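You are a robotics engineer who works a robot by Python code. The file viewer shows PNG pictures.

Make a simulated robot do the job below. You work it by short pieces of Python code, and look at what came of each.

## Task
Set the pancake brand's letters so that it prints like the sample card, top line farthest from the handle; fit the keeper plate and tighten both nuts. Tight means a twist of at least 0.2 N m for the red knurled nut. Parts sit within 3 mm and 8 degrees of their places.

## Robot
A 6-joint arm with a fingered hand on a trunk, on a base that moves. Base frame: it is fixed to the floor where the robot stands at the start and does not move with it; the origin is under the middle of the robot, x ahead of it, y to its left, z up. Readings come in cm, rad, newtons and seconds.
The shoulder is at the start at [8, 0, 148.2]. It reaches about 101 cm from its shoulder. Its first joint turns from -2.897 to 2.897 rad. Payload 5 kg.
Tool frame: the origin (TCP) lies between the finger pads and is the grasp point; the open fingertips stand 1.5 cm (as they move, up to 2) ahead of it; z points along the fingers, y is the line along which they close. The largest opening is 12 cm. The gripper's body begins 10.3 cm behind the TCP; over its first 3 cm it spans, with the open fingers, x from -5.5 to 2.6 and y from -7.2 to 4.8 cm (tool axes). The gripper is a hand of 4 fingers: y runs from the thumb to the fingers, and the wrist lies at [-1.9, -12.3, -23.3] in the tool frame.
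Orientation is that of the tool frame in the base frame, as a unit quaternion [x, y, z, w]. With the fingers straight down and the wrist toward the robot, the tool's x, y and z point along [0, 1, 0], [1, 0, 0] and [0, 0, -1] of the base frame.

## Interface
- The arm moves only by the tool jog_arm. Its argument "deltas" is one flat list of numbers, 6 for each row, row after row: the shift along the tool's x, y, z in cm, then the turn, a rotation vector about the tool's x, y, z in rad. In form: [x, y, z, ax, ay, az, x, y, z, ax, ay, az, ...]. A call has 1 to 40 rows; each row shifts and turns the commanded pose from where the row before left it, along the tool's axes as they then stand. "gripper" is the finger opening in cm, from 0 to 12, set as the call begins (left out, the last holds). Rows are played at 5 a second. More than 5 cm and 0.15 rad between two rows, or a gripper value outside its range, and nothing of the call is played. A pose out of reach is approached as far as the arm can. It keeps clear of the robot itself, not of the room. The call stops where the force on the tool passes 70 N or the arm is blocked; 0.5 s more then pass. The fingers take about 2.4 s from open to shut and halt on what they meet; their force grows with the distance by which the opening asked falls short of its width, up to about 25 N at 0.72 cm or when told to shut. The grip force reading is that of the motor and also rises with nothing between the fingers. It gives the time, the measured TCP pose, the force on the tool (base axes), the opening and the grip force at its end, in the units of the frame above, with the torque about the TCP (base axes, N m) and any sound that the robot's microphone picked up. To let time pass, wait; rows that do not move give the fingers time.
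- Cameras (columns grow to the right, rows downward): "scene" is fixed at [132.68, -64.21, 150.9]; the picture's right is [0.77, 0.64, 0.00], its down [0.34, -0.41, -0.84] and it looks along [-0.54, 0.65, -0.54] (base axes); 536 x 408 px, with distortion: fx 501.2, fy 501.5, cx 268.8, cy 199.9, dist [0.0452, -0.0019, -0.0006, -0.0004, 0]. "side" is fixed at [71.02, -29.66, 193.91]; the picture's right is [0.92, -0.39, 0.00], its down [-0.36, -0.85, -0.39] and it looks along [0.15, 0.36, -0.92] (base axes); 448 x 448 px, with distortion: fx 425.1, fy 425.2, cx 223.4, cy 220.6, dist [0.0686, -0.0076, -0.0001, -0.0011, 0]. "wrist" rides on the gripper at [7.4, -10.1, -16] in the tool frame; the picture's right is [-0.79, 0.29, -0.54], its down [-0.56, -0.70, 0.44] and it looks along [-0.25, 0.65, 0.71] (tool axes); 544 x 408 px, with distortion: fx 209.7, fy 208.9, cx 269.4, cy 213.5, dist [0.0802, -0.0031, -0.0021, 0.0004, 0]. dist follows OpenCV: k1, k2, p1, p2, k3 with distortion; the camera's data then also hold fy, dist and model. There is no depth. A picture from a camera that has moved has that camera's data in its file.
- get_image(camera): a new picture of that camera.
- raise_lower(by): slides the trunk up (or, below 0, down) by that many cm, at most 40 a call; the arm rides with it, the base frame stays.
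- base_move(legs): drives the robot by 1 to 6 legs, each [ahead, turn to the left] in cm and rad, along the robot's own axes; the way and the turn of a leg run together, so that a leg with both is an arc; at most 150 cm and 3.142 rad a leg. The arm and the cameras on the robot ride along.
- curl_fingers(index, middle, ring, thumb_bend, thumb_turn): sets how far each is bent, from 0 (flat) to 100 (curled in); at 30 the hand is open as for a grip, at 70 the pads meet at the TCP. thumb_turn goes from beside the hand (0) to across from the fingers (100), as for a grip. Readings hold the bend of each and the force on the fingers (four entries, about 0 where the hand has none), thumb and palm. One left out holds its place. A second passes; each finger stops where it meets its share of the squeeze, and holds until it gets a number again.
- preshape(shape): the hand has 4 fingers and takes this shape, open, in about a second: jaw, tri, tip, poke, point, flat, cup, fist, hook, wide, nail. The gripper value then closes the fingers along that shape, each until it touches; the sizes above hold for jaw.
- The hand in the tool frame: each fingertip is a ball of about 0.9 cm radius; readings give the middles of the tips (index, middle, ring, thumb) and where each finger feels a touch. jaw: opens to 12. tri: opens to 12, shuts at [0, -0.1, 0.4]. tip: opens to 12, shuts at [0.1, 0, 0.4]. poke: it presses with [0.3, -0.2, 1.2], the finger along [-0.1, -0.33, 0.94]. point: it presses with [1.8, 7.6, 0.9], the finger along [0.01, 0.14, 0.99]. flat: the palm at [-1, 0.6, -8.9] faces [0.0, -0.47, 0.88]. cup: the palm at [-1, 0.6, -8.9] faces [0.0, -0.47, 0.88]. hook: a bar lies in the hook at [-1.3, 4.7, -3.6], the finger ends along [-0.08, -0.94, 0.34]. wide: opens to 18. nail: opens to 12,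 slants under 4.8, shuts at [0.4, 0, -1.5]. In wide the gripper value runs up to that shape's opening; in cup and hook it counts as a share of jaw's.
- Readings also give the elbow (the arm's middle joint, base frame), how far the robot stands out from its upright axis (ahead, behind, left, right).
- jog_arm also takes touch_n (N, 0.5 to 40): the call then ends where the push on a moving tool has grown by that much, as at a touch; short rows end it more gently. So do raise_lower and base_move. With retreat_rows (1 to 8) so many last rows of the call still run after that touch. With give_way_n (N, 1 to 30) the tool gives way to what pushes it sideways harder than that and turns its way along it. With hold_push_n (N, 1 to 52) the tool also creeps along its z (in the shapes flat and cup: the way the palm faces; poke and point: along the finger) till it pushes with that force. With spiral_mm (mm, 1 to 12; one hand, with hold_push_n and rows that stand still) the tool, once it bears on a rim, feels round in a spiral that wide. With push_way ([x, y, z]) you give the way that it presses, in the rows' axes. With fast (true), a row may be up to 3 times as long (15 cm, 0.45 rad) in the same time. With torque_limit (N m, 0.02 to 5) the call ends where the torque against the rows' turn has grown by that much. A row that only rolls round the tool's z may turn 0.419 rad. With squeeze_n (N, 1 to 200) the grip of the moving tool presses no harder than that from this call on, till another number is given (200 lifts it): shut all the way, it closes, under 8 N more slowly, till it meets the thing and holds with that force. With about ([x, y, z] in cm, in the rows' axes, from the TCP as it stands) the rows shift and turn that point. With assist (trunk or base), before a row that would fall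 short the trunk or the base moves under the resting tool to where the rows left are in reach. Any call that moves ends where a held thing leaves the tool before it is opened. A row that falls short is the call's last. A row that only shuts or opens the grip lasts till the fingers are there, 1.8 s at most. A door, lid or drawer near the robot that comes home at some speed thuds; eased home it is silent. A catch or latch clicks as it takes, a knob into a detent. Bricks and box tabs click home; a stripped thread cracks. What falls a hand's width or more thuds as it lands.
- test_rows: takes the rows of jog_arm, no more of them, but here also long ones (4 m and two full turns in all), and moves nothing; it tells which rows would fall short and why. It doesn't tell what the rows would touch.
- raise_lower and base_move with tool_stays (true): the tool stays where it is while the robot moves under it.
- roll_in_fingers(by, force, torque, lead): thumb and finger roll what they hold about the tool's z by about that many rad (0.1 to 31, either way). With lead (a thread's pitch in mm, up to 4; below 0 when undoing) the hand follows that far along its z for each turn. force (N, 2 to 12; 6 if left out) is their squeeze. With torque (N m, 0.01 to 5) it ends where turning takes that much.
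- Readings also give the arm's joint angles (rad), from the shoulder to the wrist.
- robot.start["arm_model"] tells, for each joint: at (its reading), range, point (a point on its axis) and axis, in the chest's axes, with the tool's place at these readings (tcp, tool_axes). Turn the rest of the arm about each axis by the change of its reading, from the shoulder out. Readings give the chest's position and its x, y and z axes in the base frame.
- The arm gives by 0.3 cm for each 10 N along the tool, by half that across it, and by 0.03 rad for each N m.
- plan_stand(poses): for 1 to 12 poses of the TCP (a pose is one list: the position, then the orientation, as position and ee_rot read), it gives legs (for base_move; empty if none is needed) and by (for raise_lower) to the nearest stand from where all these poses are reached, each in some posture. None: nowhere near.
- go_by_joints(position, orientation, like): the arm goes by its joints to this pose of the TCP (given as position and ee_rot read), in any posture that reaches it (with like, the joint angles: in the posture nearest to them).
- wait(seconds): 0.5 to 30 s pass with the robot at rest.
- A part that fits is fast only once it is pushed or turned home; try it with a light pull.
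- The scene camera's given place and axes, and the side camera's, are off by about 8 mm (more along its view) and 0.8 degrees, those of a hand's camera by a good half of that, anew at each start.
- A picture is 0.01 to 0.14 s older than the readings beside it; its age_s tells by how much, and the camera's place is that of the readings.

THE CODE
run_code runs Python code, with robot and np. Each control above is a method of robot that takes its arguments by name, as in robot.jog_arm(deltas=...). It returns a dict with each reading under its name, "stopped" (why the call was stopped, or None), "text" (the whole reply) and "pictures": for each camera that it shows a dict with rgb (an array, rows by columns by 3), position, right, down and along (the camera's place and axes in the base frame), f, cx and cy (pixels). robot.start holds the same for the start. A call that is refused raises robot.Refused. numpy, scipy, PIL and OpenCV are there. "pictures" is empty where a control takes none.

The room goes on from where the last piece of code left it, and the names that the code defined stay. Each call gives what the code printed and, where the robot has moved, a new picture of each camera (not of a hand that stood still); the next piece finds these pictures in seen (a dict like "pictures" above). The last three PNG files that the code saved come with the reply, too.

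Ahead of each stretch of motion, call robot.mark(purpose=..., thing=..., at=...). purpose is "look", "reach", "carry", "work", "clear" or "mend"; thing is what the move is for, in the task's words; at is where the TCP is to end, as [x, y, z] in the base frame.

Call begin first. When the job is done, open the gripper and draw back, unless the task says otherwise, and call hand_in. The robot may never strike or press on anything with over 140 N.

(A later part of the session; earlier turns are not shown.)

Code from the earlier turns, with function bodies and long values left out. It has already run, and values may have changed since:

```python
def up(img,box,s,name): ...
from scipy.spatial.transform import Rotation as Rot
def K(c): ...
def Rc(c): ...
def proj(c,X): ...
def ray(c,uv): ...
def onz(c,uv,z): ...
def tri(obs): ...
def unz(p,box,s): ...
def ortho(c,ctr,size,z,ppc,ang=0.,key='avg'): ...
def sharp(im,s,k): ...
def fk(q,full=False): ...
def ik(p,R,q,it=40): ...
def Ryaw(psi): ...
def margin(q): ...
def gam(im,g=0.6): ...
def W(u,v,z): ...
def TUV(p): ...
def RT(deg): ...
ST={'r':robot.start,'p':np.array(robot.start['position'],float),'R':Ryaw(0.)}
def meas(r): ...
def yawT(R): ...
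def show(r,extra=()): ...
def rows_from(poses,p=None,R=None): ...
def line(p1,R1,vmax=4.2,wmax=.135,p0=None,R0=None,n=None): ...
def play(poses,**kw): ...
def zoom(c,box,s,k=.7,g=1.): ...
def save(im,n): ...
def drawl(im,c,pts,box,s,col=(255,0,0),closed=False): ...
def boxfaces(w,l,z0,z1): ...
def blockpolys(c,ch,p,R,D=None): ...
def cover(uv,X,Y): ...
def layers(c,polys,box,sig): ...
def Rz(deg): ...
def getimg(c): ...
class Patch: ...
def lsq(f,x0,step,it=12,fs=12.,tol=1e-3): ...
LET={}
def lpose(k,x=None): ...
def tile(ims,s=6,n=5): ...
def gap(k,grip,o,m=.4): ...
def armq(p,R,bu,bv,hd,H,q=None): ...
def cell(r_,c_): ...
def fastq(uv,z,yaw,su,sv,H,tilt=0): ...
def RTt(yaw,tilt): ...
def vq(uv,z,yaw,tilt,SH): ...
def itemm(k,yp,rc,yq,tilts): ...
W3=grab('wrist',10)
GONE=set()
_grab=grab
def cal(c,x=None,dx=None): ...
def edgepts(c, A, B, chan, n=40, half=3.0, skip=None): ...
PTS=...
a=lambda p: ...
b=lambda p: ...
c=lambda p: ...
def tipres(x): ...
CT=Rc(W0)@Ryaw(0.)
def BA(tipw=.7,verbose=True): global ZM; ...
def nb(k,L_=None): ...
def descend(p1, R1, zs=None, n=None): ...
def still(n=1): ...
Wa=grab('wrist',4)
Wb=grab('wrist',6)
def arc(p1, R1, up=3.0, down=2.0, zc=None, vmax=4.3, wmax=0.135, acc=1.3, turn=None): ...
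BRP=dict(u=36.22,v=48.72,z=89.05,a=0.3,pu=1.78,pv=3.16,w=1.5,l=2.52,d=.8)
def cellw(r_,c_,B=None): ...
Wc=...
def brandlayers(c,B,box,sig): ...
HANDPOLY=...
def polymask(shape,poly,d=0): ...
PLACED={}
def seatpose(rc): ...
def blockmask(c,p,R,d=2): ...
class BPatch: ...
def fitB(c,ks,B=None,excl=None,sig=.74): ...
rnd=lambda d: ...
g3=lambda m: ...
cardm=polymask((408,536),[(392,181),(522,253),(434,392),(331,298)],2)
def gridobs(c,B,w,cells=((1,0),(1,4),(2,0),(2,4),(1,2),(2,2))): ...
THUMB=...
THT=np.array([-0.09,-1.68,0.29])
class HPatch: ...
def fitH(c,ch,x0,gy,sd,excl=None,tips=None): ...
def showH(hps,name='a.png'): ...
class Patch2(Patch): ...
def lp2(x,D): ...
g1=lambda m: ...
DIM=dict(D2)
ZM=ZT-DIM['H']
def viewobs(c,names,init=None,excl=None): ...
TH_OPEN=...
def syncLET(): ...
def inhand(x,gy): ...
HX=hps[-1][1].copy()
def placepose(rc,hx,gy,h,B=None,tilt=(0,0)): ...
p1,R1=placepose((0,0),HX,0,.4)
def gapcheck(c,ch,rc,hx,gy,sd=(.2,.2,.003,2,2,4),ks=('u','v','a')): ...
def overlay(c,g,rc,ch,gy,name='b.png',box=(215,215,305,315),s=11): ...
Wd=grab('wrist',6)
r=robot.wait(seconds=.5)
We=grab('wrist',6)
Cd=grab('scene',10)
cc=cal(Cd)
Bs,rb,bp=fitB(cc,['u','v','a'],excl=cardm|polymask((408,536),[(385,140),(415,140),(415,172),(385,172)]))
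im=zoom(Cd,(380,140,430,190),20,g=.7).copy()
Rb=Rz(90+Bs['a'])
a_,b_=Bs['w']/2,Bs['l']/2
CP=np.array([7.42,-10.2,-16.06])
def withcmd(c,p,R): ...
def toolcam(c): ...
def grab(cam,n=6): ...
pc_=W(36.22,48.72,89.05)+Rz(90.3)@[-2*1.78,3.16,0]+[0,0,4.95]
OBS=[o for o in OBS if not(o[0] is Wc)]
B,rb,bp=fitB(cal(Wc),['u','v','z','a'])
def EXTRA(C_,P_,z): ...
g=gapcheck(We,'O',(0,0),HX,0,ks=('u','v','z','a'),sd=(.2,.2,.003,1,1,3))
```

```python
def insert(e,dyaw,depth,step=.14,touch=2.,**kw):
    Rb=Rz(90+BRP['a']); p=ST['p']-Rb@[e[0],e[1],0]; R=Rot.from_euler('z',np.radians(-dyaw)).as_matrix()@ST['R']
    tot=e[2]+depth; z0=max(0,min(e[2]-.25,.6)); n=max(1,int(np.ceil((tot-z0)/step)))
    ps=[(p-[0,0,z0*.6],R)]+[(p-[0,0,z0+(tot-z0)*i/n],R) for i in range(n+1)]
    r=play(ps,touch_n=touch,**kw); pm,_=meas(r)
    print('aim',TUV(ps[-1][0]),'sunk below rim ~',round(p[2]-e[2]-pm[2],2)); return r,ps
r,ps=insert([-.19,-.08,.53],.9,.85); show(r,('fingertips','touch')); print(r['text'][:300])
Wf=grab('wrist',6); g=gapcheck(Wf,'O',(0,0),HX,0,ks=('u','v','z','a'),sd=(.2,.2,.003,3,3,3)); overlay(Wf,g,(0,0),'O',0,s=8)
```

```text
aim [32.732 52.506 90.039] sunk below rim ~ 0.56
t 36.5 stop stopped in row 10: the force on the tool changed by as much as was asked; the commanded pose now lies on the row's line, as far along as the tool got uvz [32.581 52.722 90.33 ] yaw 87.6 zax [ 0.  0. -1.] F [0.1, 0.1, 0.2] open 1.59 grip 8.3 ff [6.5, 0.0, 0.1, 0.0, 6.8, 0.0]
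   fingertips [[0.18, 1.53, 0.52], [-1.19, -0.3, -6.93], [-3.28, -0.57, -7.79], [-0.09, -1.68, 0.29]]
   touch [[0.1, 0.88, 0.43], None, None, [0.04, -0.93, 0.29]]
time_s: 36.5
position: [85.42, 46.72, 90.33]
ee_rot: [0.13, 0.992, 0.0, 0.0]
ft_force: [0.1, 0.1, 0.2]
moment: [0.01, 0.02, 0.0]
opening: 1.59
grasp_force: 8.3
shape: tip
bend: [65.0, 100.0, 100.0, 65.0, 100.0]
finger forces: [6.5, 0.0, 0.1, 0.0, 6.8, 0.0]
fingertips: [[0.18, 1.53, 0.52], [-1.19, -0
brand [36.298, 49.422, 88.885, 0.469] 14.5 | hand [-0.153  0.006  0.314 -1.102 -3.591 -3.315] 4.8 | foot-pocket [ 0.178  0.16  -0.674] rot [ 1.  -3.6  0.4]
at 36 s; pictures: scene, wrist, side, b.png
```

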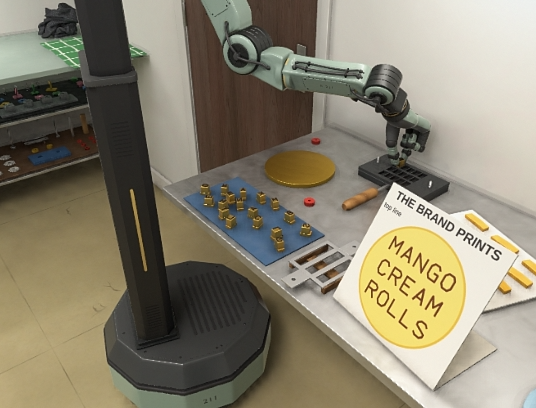

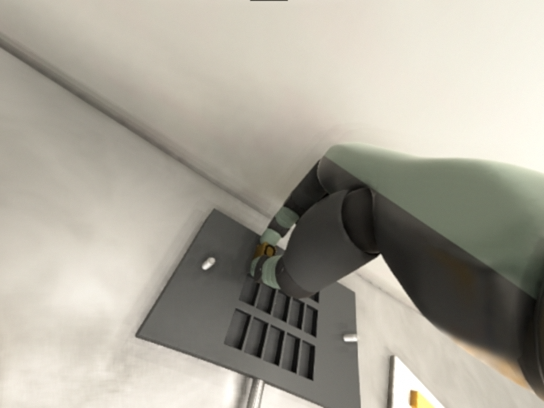

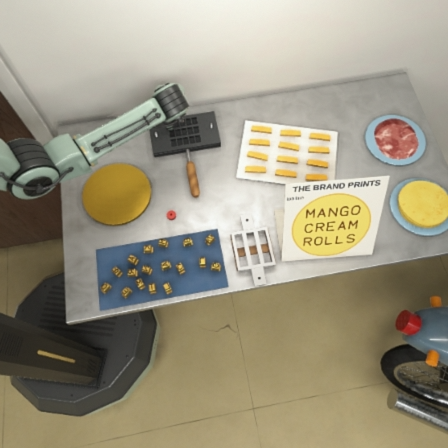

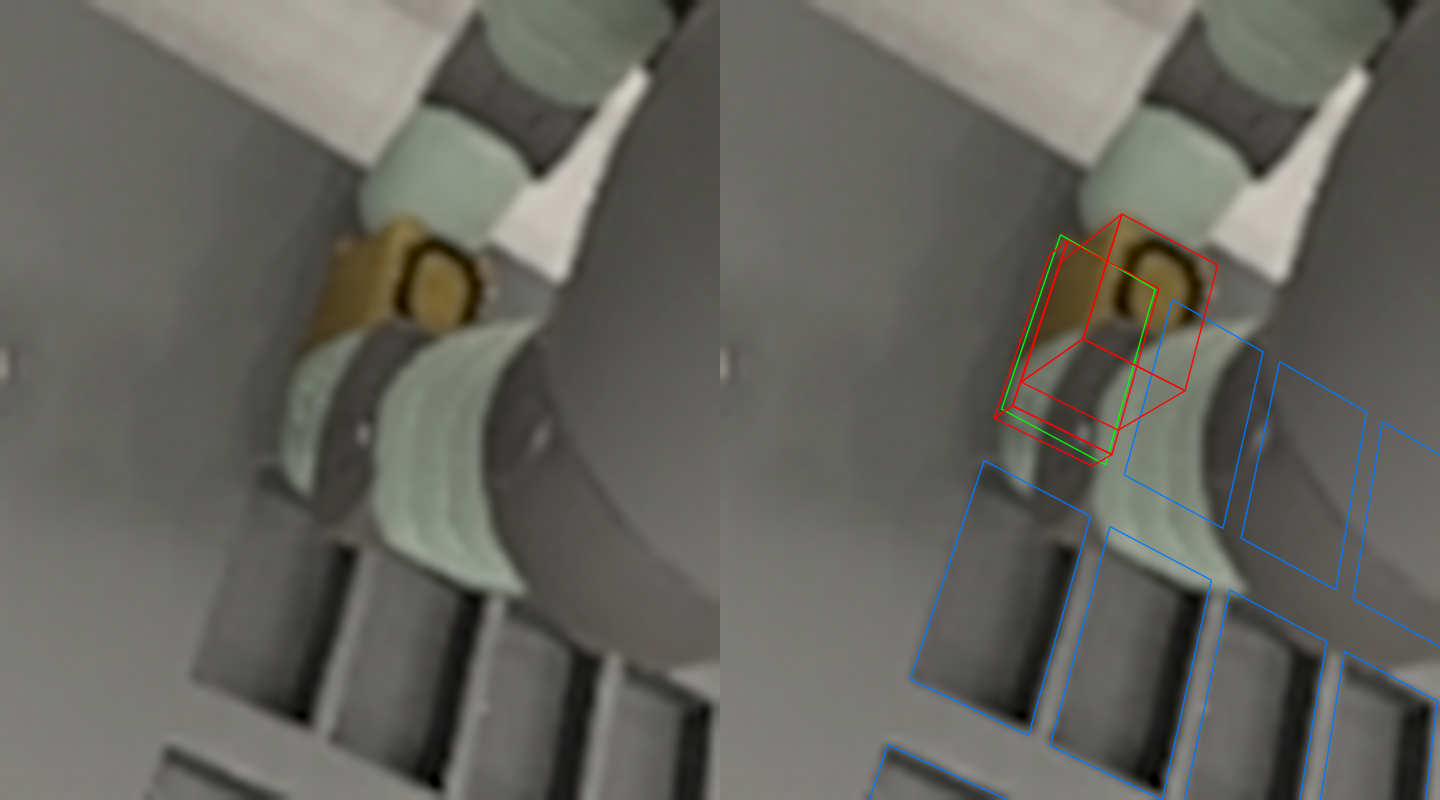

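```python
def arc(p1,R1,up=2.5,down=2.5,zc=None,vmax=4.4,wmax=.138,acc=1.2,dec=.85,p0=None,R0=None,rot=None):
    p0=ST['p'] if p0 is None else p0; R0=ST['R'] if R0 is None else R0; p1=np.array(p1,float)
    zc=zc or max(p0[2]+up+1.2,p1[2]+down+1.2); D=np.linalg.norm((p1-p0)[:2]); rv=Rot.from_matrix(R1@R0.T).as_rotvec() if rot is None else rot
    za,zb=p0[2]+up,p1[2]+down; ra=min(.45,max(3,2.5*abs(zc-za))/D); rb=min(.45,max(3,2.5*abs(zc-zb))/D); q=np.linspace(0,np.pi/2,60)
    sz=np.vstack([np.c_[np.zeros(20),np.linspace(p0[2],za,20)],np.c_[ra*(1-np.cos(q)),za+(zc-za)*np.sin(q)],np.c_[np.linspace(ra,1-rb,100),np.full(100,zc)],np.c_[1-rb+rb*np.sin(q),zb+(zc-zb)*np.cos(q)],np.c_[np.ones(20),np.linspace(zb,p1[2],20)]])
    ds=np.maximum(np.hypot(np.diff(sz[:,0])*D,np.diff(sz[:,1])),np.diff(sz[:,0])*np.linalg.norm(rv)*vmax/wmax)+1e-9; S=np.r_[0,np.cumsum(ds)]
    for n in range(2,80):
        w=np.minimum(np.minimum((np.arange(n)+.6)*acc,(n-np.arange(n)-.5)*dec),vmax)
        if w.sum()>=S[-1]: break
    tt=np.cumsum(w)/w.sum()*S[-1]; s=np.interp(tt,S,sz[:,0]); z=np.interp(tt,S,sz[:,1])
    out=[(np.r_[p0[:2]+a_*(p1-p0)[:2],b_],Rot.from_rotvec(rv*a_).as_matrix()@R0) for a_,b_ in zip(s,z)]; out[-1]=(p1,R1); return out
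def go(ps,**kw):
    t_=robot.test_rows(deltas=rows_from(ps))['text']
    if not t_.startswith('every'): print(t_); raise RuntimeError('not in reach')
    return play(ps,**kw)
ZG=lambda top: ZM+DIM['H']+top   # TCP height with the block's top at tool z = top
def hoverpose(k,gy):
    x=LET[k]; return W(x[0],x[1],ZG(0)+3.0),RT(x[2]-gy)
def thumbmask(c,d=2):
    tc=toolcam(c); t=c['st']['fingertips']; s1=proj(tc,t[3])[0]-proj(tc,THT)[0]; s2=proj(tc,t[0])[0]-proj(tc,[.18,1.53,.52])[0]
    return polymask((408,544),THUMB+s1,d)|polymask((408,544),np.array([(260.5,238),(262,232),(270,221),(300,180),(400,180),(400,300),(282,258),(279,242),(274,246.5),(268,247),(263,244)])+s2,d)
def locate(k,show_=True):
    c=grab('wrist',5); cc=cal(c); ex=thumbmask(c); names=[o for o in LET if o not in GONE]
    V=viewobs(cc,[k],LET,ex); x,rms,uv,pa=V[k]; print(k,x,'shift',(x-LET[k]).round(2),'rms',round(rms,1))
    im=zoom(c,(150,170,310,330),6,g=.8).copy()
    for o in names:
        for kk,f in blockpolys(cc,o[0] if o==k else None,*lpose(o,x if o==k else None)):
            if kk==9 or (o==k and kk==4): drawl(im,cc,f,np.array([150,170]),6,(255,0,0) if o==k else (0,255,255),True)
    save(im,'a.png'); return x,rms,c
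ST['p']=np.r_[ps[-1][0][:2],90.2]; ST['R']=ps[-1][1]
PLACED[(0,0)]='O'
robot.mark(purpose='clear',thing='letter O',at=(ST['p']+[0,0,2]).tolist())
r=play(still(),gripper=2.0); show(r,('fingertips',))
Wg=grab('wrist',5); save(zoom(Wg,(215,215,305,315),8,g=.7),'b.png')
p1,R1=hoverpose('L13',90); robot.mark(purpose='reach',thing='letter L',at=W(*LET['L13'][:2],ZG(.1)).tolist())
r=go(arc(p1,R1,up=2,down=0,zc=94)); show(r)
x,rms,Wh=locate('L13')
Sx=grab('side',8); Cx=grab('scene',8); save(np.hstack([zoom(Sx,(145,105,225,165),10,g=.7),zoom(Cx,(365,145,445,205),10,g=.7)]),'c.png')
```

```text
t 37.4 stop None uvz [32.594 52.571 90.25 ] yaw 87.6 zax [-0.002  0.002 -1.   ] F [0.2, -0.3, 0.3] open 1.87 grip 0.1 ff [0.1, 0.1, 0.1, 0.0, 0.4, 0.0]
   fingertips [[0.14, 1.78, 0.48], [-1.19, -0.3, -6.93], [-3.28, -0.57, -7.79], [0.03, -1.97, 0.23]]
t 41.3 stop None uvz [25.37   4.026 91.96 ] yaw 17.0 zax [ 0.003 -0.003 -1.   ] F [0.7, 0.1, 0.4] open 2.16 grip 0.0 ff [0.1, 0.0, 0.0, 0.0, 0.0, 0.0]
L13 [ 25.488   3.825 105.983] shift [-0.02 -0.09 -0.67] rms 4.3
at 41 s; pictures: scene, wrist, side, b.png, a.png, c.png
```

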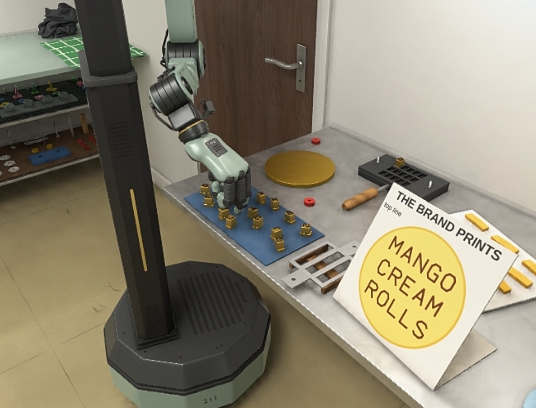

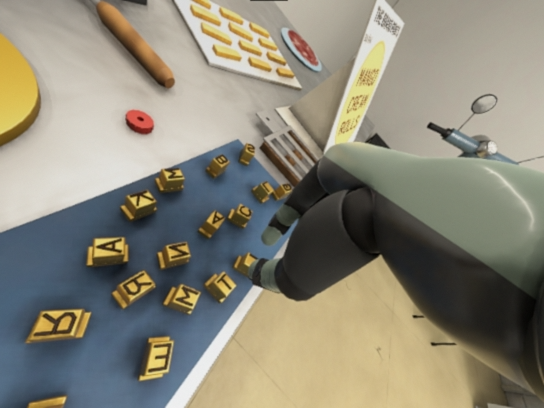

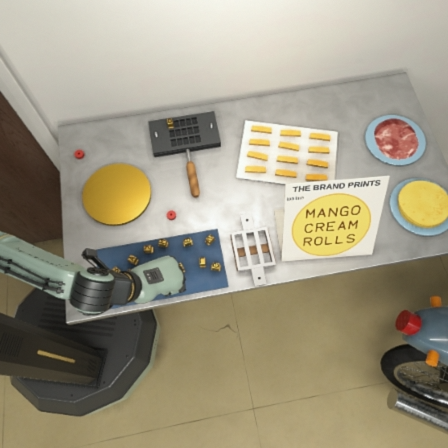

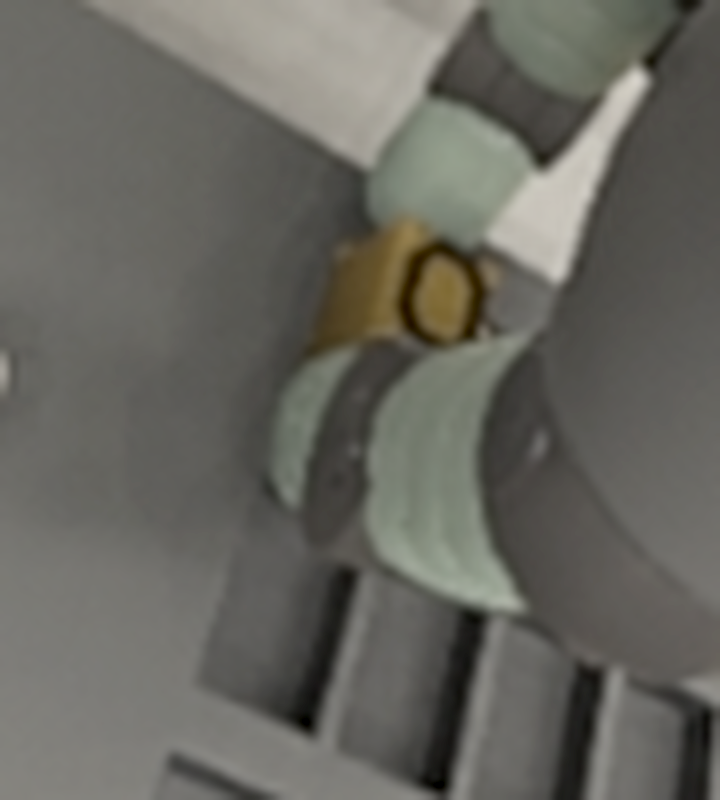

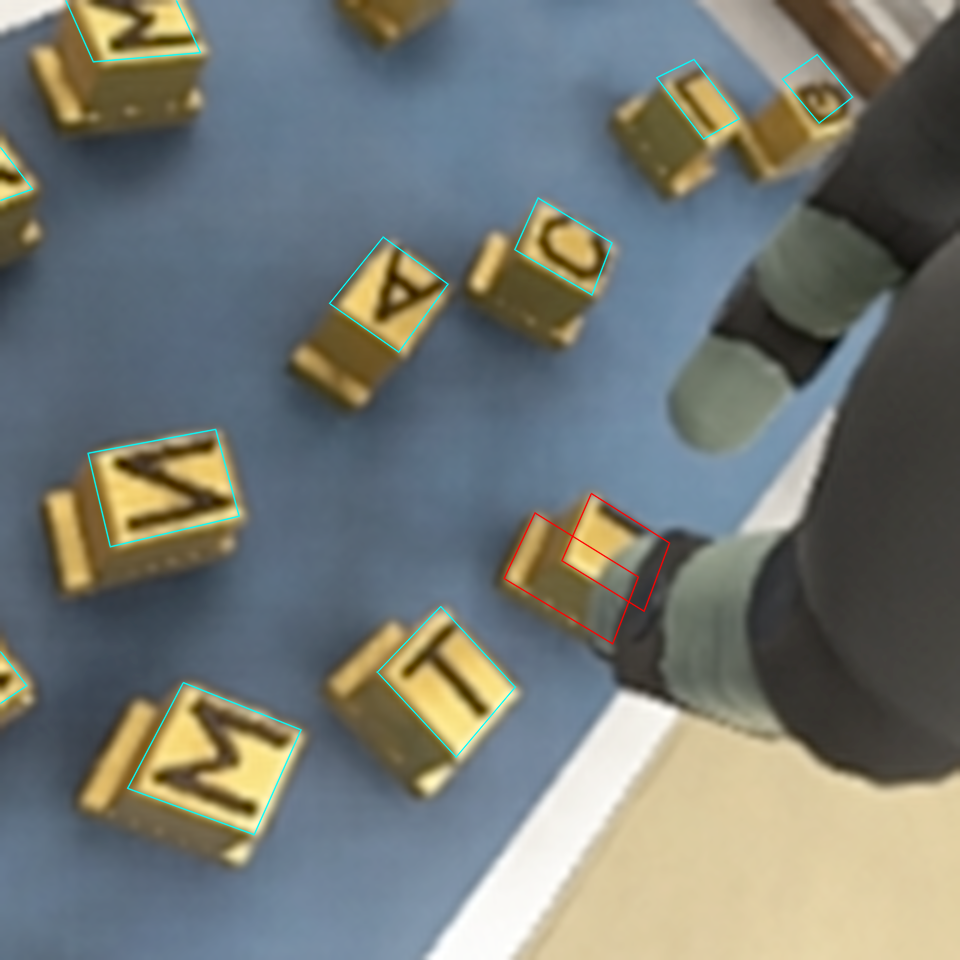

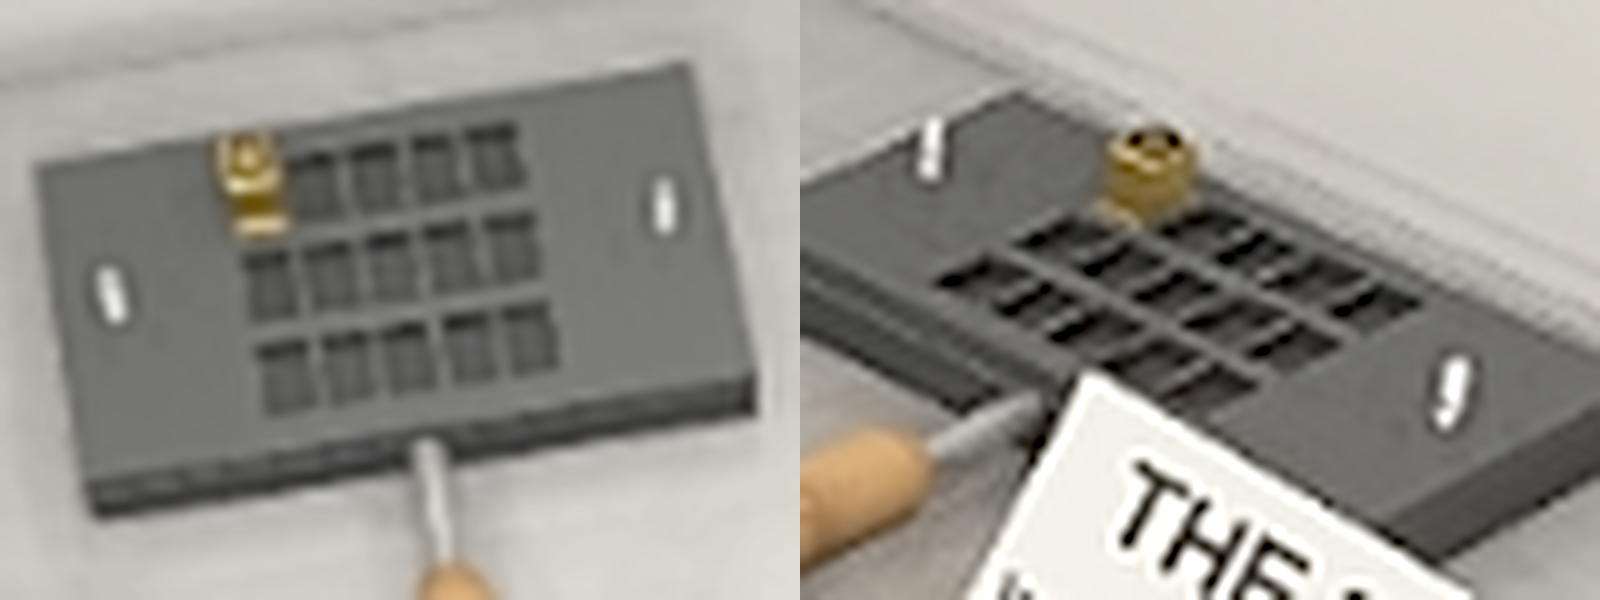

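```python
def pick(k,x,gy,top=.1,off=(.07,-.04),sq=8,grip=None):
    R=RT(x[2]-gy); tgt=W(x[0],x[1],ZG(top))-R@[off[0],off[1],0]
    robot.mark(purpose='reach',thing='letter '+k[0],at=tgt.tolist())
    kw={} if grip is None else dict(gripper=grip)
    r=play(descend(tgt,R),touch_n=4,**kw)
    if r['stopped']: show(r,('fingertips','touch')); raise RuntimeError('touched')
    r=play(still(),gripper=0,squeeze_n=sq); print('open',r['opening'],'ff',r['finger forces'],'tips',r['fingertips'][0],r['fingertips'][3],'touch',r.get('touch'),r['stopped'])
    LET[k]=x.copy(); hx=np.array([off[0],off[1],top+.4,0,0,0.]); return hx
def carry(k,rc,hx,gy,h=.5,zc=None):
    p1,R1=placepose(rc,hx,gy,h); robot.mark(purpose='carry',thing='letter '+k[0],at=(p1-[0,0,h+.8]).tolist())
    r=go(arc(p1,R1,up=2.6,down=2.0,zc=zc or 95.)); GONE.add(k)
    print('stop',r['stopped'],'open',r['opening'],'ff',r['finger forces'],'tips',r['fingertips'][0],r['fingertips'][3],'touch',r.get('touch'))
    c=grab('wrist',6); g=gapcheck(c,k[0],rc,hx,gy,ks=('u','v','z','a'),sd=(.2,.2,.003,1.5,1.5,4)); overlay(c,g,rc,k[0],gy,s=8); g['c']=c; return g
hx=pick('L13',x,90)
Wi=grab('wrist',5); x_,rms,hp,sd=fitH(Wi,'L',hx,90,[.2,.2,.003,3,3,4]); print(x_,rms,sd)
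g=carry('L13',(2,2),np.r_[x_[:3],0,0,x_[5]],90); showH([(hp,x_),(g['hp'],g['x'])])
```

```text
open 1.05 ff [7.0, 0.0, 0.1, 0.0, 6.9, 0.1] tips [0.31, 1.34, 0.49] [0.01, -1.64, 0.26] touch [[0.24, 0.6, 0.45], None, None, [0.06, -0.79, 0.21]] None
[ 0.064 -0.147  0.5    1.055  0.619 -1.723] 10.200902302820202 [0.01  0.014 0.003 0.863 0.773 0.971]
stop None open 0.84 ff [7.3, 0.1, 0.0, 0.1, 7.3, 0.1] tips [0.16, 1.21, 0.53] [0.22, -1.46, 0.29] touch [[0.18, 0.73, 0.45], None, None, [0.28, -0.79, 0.43]]
brand [36.558, 49.365, 88.677, 0.082] 22.0 | hand [ 0.085 -0.059  0.5    0.829 -0.483 -0.257] 3.5 | foot-pocket [-0.018 -0.074  0.598] rot [-0.5  0.8 -1. ]
at 48 s; pictures: scene, wrist, side, b.png, a.png
```

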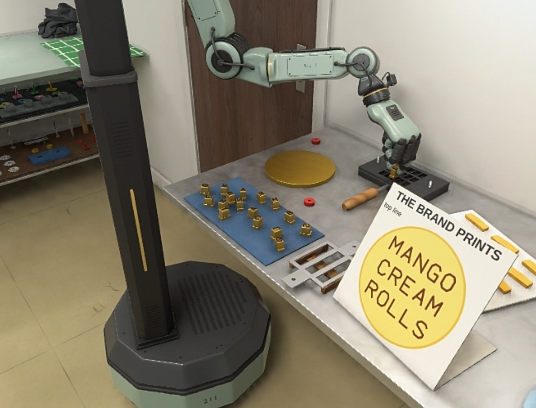

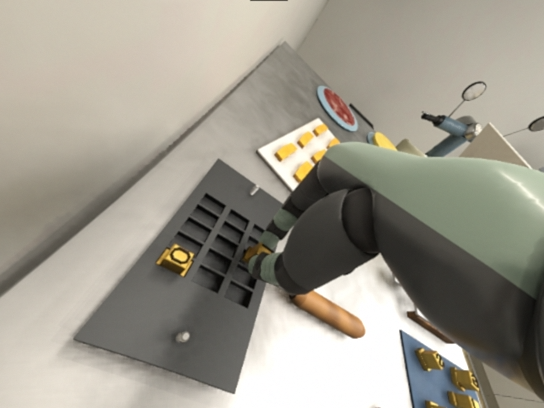

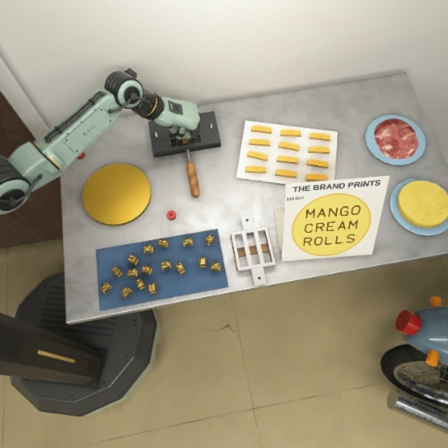

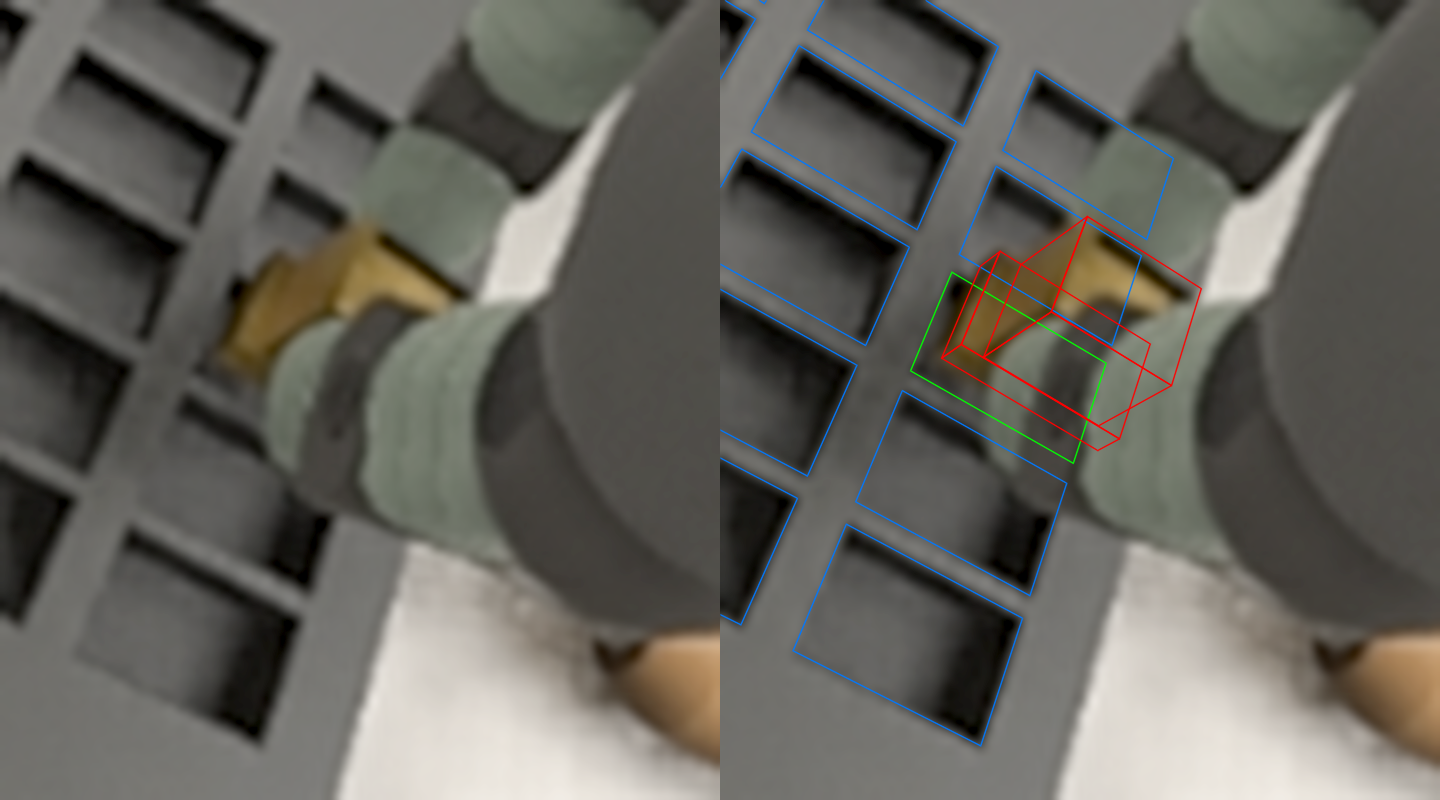

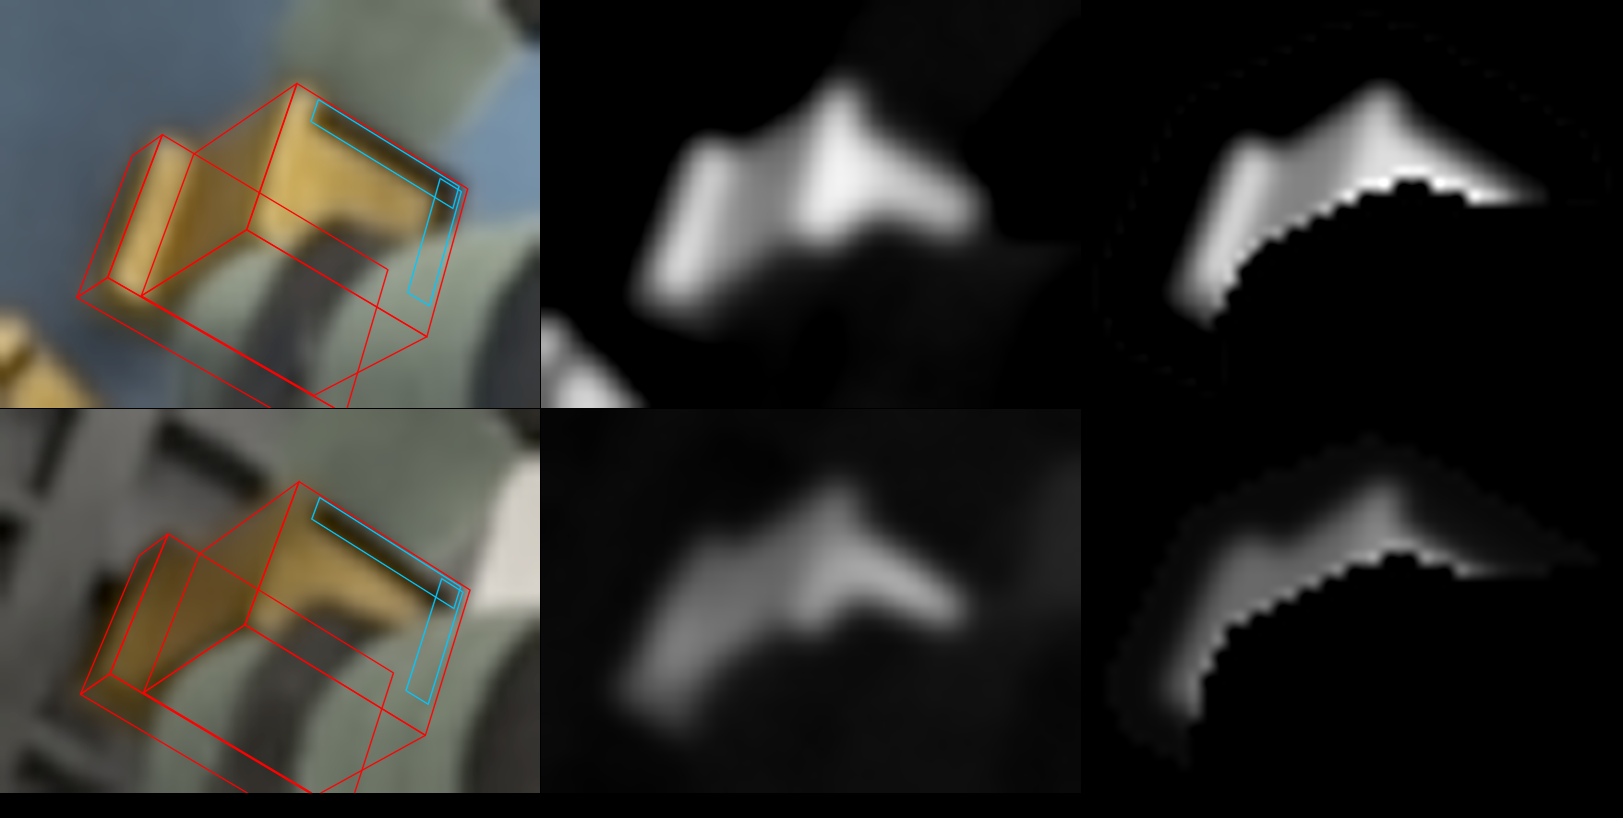

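```python
def insert(e,dyaw,depth,step=.14,touch=2.,**kw):
    Rb=Rz(90+BRP['a']); p=ST['p']-Rb@[e[0],e[1],0]; R=Rot.from_euler('z',np.radians(-dyaw)).as_matrix()@ST['R']
    tot=e[2]+depth; z0=max(0,min(e[2]-.25,.6)); n=max(1,int(np.ceil((tot-z0)/step)))
    ps=[(p-[0,0,z0*.6],R)]+[(p-[0,0,z0+(tot-z0)*i/n],R) for i in range(n+1)]
    r=play(ps,touch_n=touch,**kw); pm,_=meas(r)
    if r['stopped']:
        import re; m=re.search(r'row (\d+)',r['stopped']); row=int(m.group(1)) if m else len(ps)
        ST['p']=np.r_[p[:2],np.clip(pm[2],ps[row-1][0][2],ps[max(0,row-3)][0][2])]; ST['R']=R
    print(len(ps),'rows;',r['stopped'],'| below rim ~ read',round(p[2]-e[2]-pm[2],2),'cmd',round(p[2]-e[2]-ST['p'][2],2),'F',r['ft_force'],'ff',r['finger forces']); return r
Wj=g['c']; bp=g['bp']
save(tile([g3(bp.im),g3(bp.res(cal(Wj),g['B'],img=True)*bp.m)],6,2),'c.png')
g_=gapcheck(Wj,'L',(2,2),g['x'],90,ks=('u','v','a'),sd=(.2,.2,.003,1.5,1.5,4))
e=.6*g_['e']+.4*g['e']; print(e)
r=insert(e,-1.0,.74)
Wk=grab('wrist',5); g=gapcheck(Wk,'L',(2,2),g['x'],90,ks=('u','v','z','a'),sd=(.2,.2,.003,3,3,3)); overlay(Wk,g,(2,2),'L',90,s=8)
```

```text
brand [36.507, 49.385, 0.134] 22.2 | hand [ 0.098 -0.067  0.5    1.445 -0.762  0.736] 3.5 | foot-pocket [ 0.003 -0.089  0.501] rot [-0.7  1.5 -2.1]
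[-0.005 -0.083  0.54 ]
10 rows; None | below rim ~ read 0.59 cmd 0.74 F [-0.9, -0.5, 0.5] ff [7.2, 0.0, 0.0, 0.1, 7.1, 0.0]
brand [36.514, 49.336, 88.56, 0.146] 23.3 | hand [ 0.088 -0.084  0.5    1.558 -0.344 -2.179] 4.4 | foot-pocket [-0.021  0.043 -0.565] rot [-0.3  1.6  1.8]
at 50 s; pictures: scene, wrist, side, c.png, b.png
```

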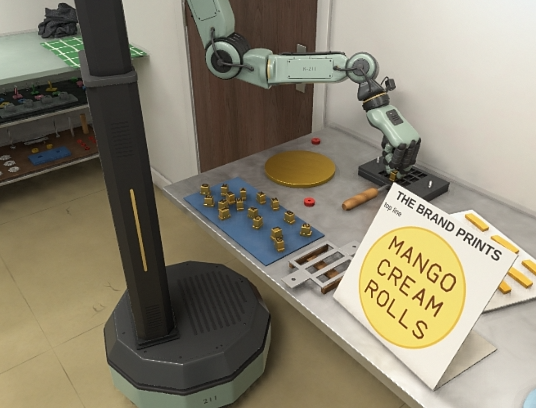

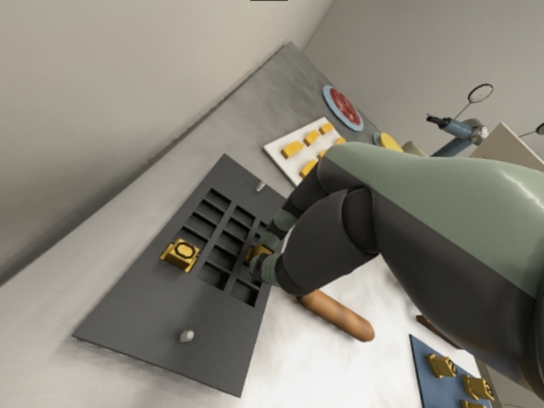

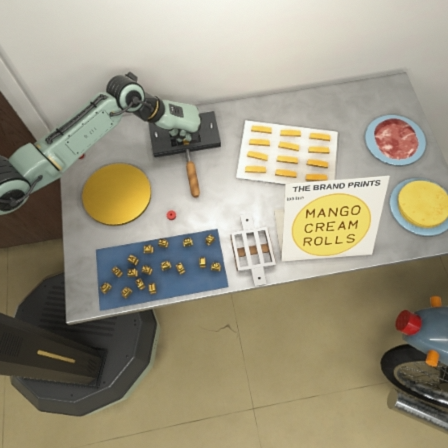

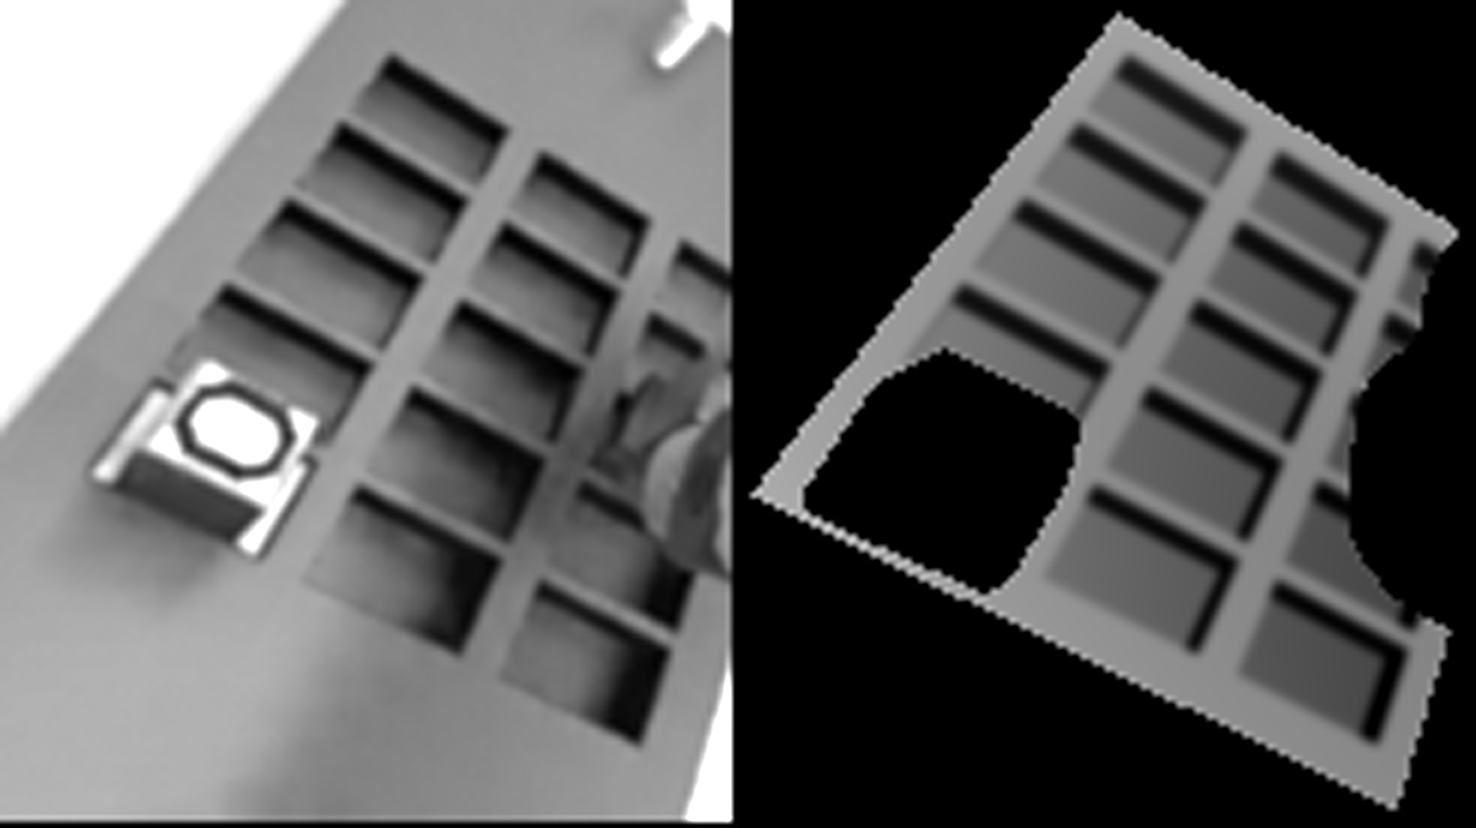

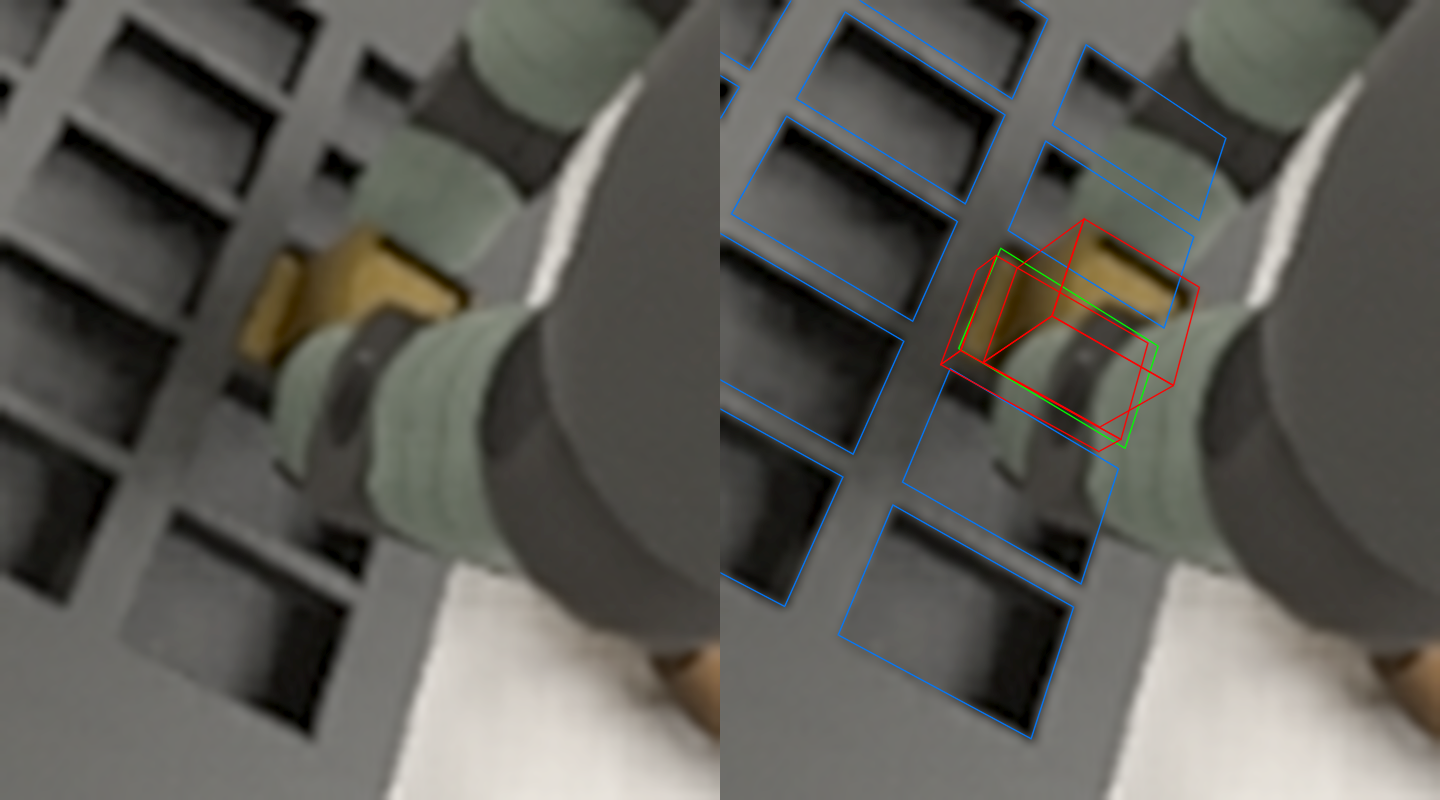

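```python
def release(k,rc,op):
    PLACED[rc]=k[0]; robot.mark(purpose='clear',thing='letter '+k[0],at=(ST['p']+[0,0,2]).tolist())
    r=play(still(),gripper=op); return r
def tohover(k,gy,yaw=None,grip=None):
    p1,R1=hoverpose(k,gy); robot.mark(purpose='reach',thing='letter '+k[0],at=W(*LET[k][:2],ZG(.1)).tolist())
    y0=yawT(ST['R']); y1=(yawT(R1)+150)%360-150; y0=(y0+150)%360-150
    kw={} if grip is None else dict(gripper=grip)
    r=go(arc(p1,R1,up=1.8,down=0,zc=94,rot=np.array([0,0,np.radians(y1-y0)])),**kw); print(r['stopped'],r['opening'],r['joint angles']); return locate(k)
def carry(k,rc,hx,gy,h=.5,zc=None):
    p1,R1=placepose(rc,hx,gy,h); robot.mark(purpose='carry',thing='letter '+k[0],at=(p1-[0,0,h+.8]).tolist())
    y0=(yawT(ST['R'])+150)%360-150; y1=(yawT(R1)+150)%360-150
    r=go(arc(p1,R1,up=2.6,down=2.0,zc=zc or 95.,rot=np.array([0,0,np.radians(y1-y0)]))); GONE.add(k)
    print('stop',r['stopped'],'open',r['opening'],'ff',r['finger forces'],'tips',r['fingertips'][0],r['fingertips'][3],'touch',r.get('touch'))
    return grab('wrist',6)
release('L13',(2,2),1.8)
x,rms,Wl=tohover('M10',90)
def sidepts(c,B,ext):
    cc=cal(c); Rb=Rz(90+B['a']); o=cellw(1,2,B); hm=polymask((408,544),HANDPOLY,5); out={}
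    for rc in PLACED: hm|=blockmask(cc,*seatpose(rc),4)
    cl=Rb.T@(cc['position']-o)
    for nm,(A_,B_),vis in(('L',((ext[0],ext[2]),(ext[0],ext[3])),cl[0]>ext[0]),('R',((ext[1],ext[2]),(ext[1],ext[3])),cl[0]<ext[1]),('N',((ext[0],ext[2]),(ext[1],ext[2])),cl[1]>ext[2]),('F',((ext[0],ext[3]),(ext[1],ext[3])),cl[1]<ext[3])):
        E=edgepts(cc,o+Rb@[*A_,0],o+Rb@[*B_,0],lambda im:im.mean(2),n=40,half=2.5)
        E=[uv for uv,gm in E if gm>8 and not hm[int(uv[1]),int(uv[0])]]
        if len(E)>4: out[nm]=(np.array(E),vis)
    return out
EXT=[-9.8,9.8,-5.7,5.6]
for nm,c_ in(('c',Wc),('d',Wd),('j',Wj),('k',Wk)):
    sv=dict(PLACED); PLACED.clear()
    if nm in 'jk': PLACED[(0,0)]='O'
    B,rb,bp=fitB(cal(c_),['u','v','a']); sp=sidepts(c_,B,EXT); PLACED.clear(); PLACED.update(sv); print(nm,[round(B[k],3) for k in 'uva'])
    for s_,(E,vis) in sp.items():
        L_=(onz(cal(c_),E,B['z'])-cellw(1,2,B))@Rz(90+B['a']); i=0 if s_ in'LR' else 1; co=np.polyfit(L_[:,1-i],L_[:,i],1)
        print('   ',s_,vis,len(E),'at',round(co[1],3),'slope deg',round(np.degrees(co[0]),2),'sd',round(np.std(L_[:,i]-np.polyval(co,L_[:,1-i])),3))
```

```text
None 1.97 [1.62, 0.045, 0.0, 1.719, 0.658, -1.717, -1.443]
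M10 [ 25.9    16.024 159.844] shift [ 0.03 -0.13  1.29] rms 22.5
c [36.495, 49.292, 0.591]
    L False 40 at -10.034 slope deg -0.38 sd 0.026
    R True 39 at 9.977 slope deg 0.12 sd 0.05
    N False 37 at -5.793 slope deg -0.15 sd 0.045
    F True 11 at 5.607 slope deg -0.12 sd 0.006
d [36.409, 49.285, 0.32]
    L False 38 at -9.996 slope deg -0.82 sd 0.031
    R True 37 at 9.969 slope deg 0.06 sd 0.036
    N False 30 at -5.745 slope deg -0.13 sd 0.038
    F True 12 at 5.591 slope deg -0.11 sd 0.006
j [36.507, 49.385, 0.134]
    L False 39 at -9.919 slope deg 0.03 sd 0.013
    R True 33 at 9.923 slope deg 0.21 sd 0.035
    N True 15 at -5.553 slope deg 0.14 sd 0.005
    F True 40 at 5.596 slope deg -0.25 sd 0.04
k [36.395, 49.376, 0.291]
    L False 40 at -9.887 slope deg 0.41 sd 0.013
    R True 32 at 9.846 slope deg 0.32 sd 0.049
    N True 14 at -5.496 slope deg 0.1 sd 0.004
    F True 40 at 5.559 slope deg -0.13 sd 0.006
at 55 s; pictures: scene, wrist, side, a.png
```

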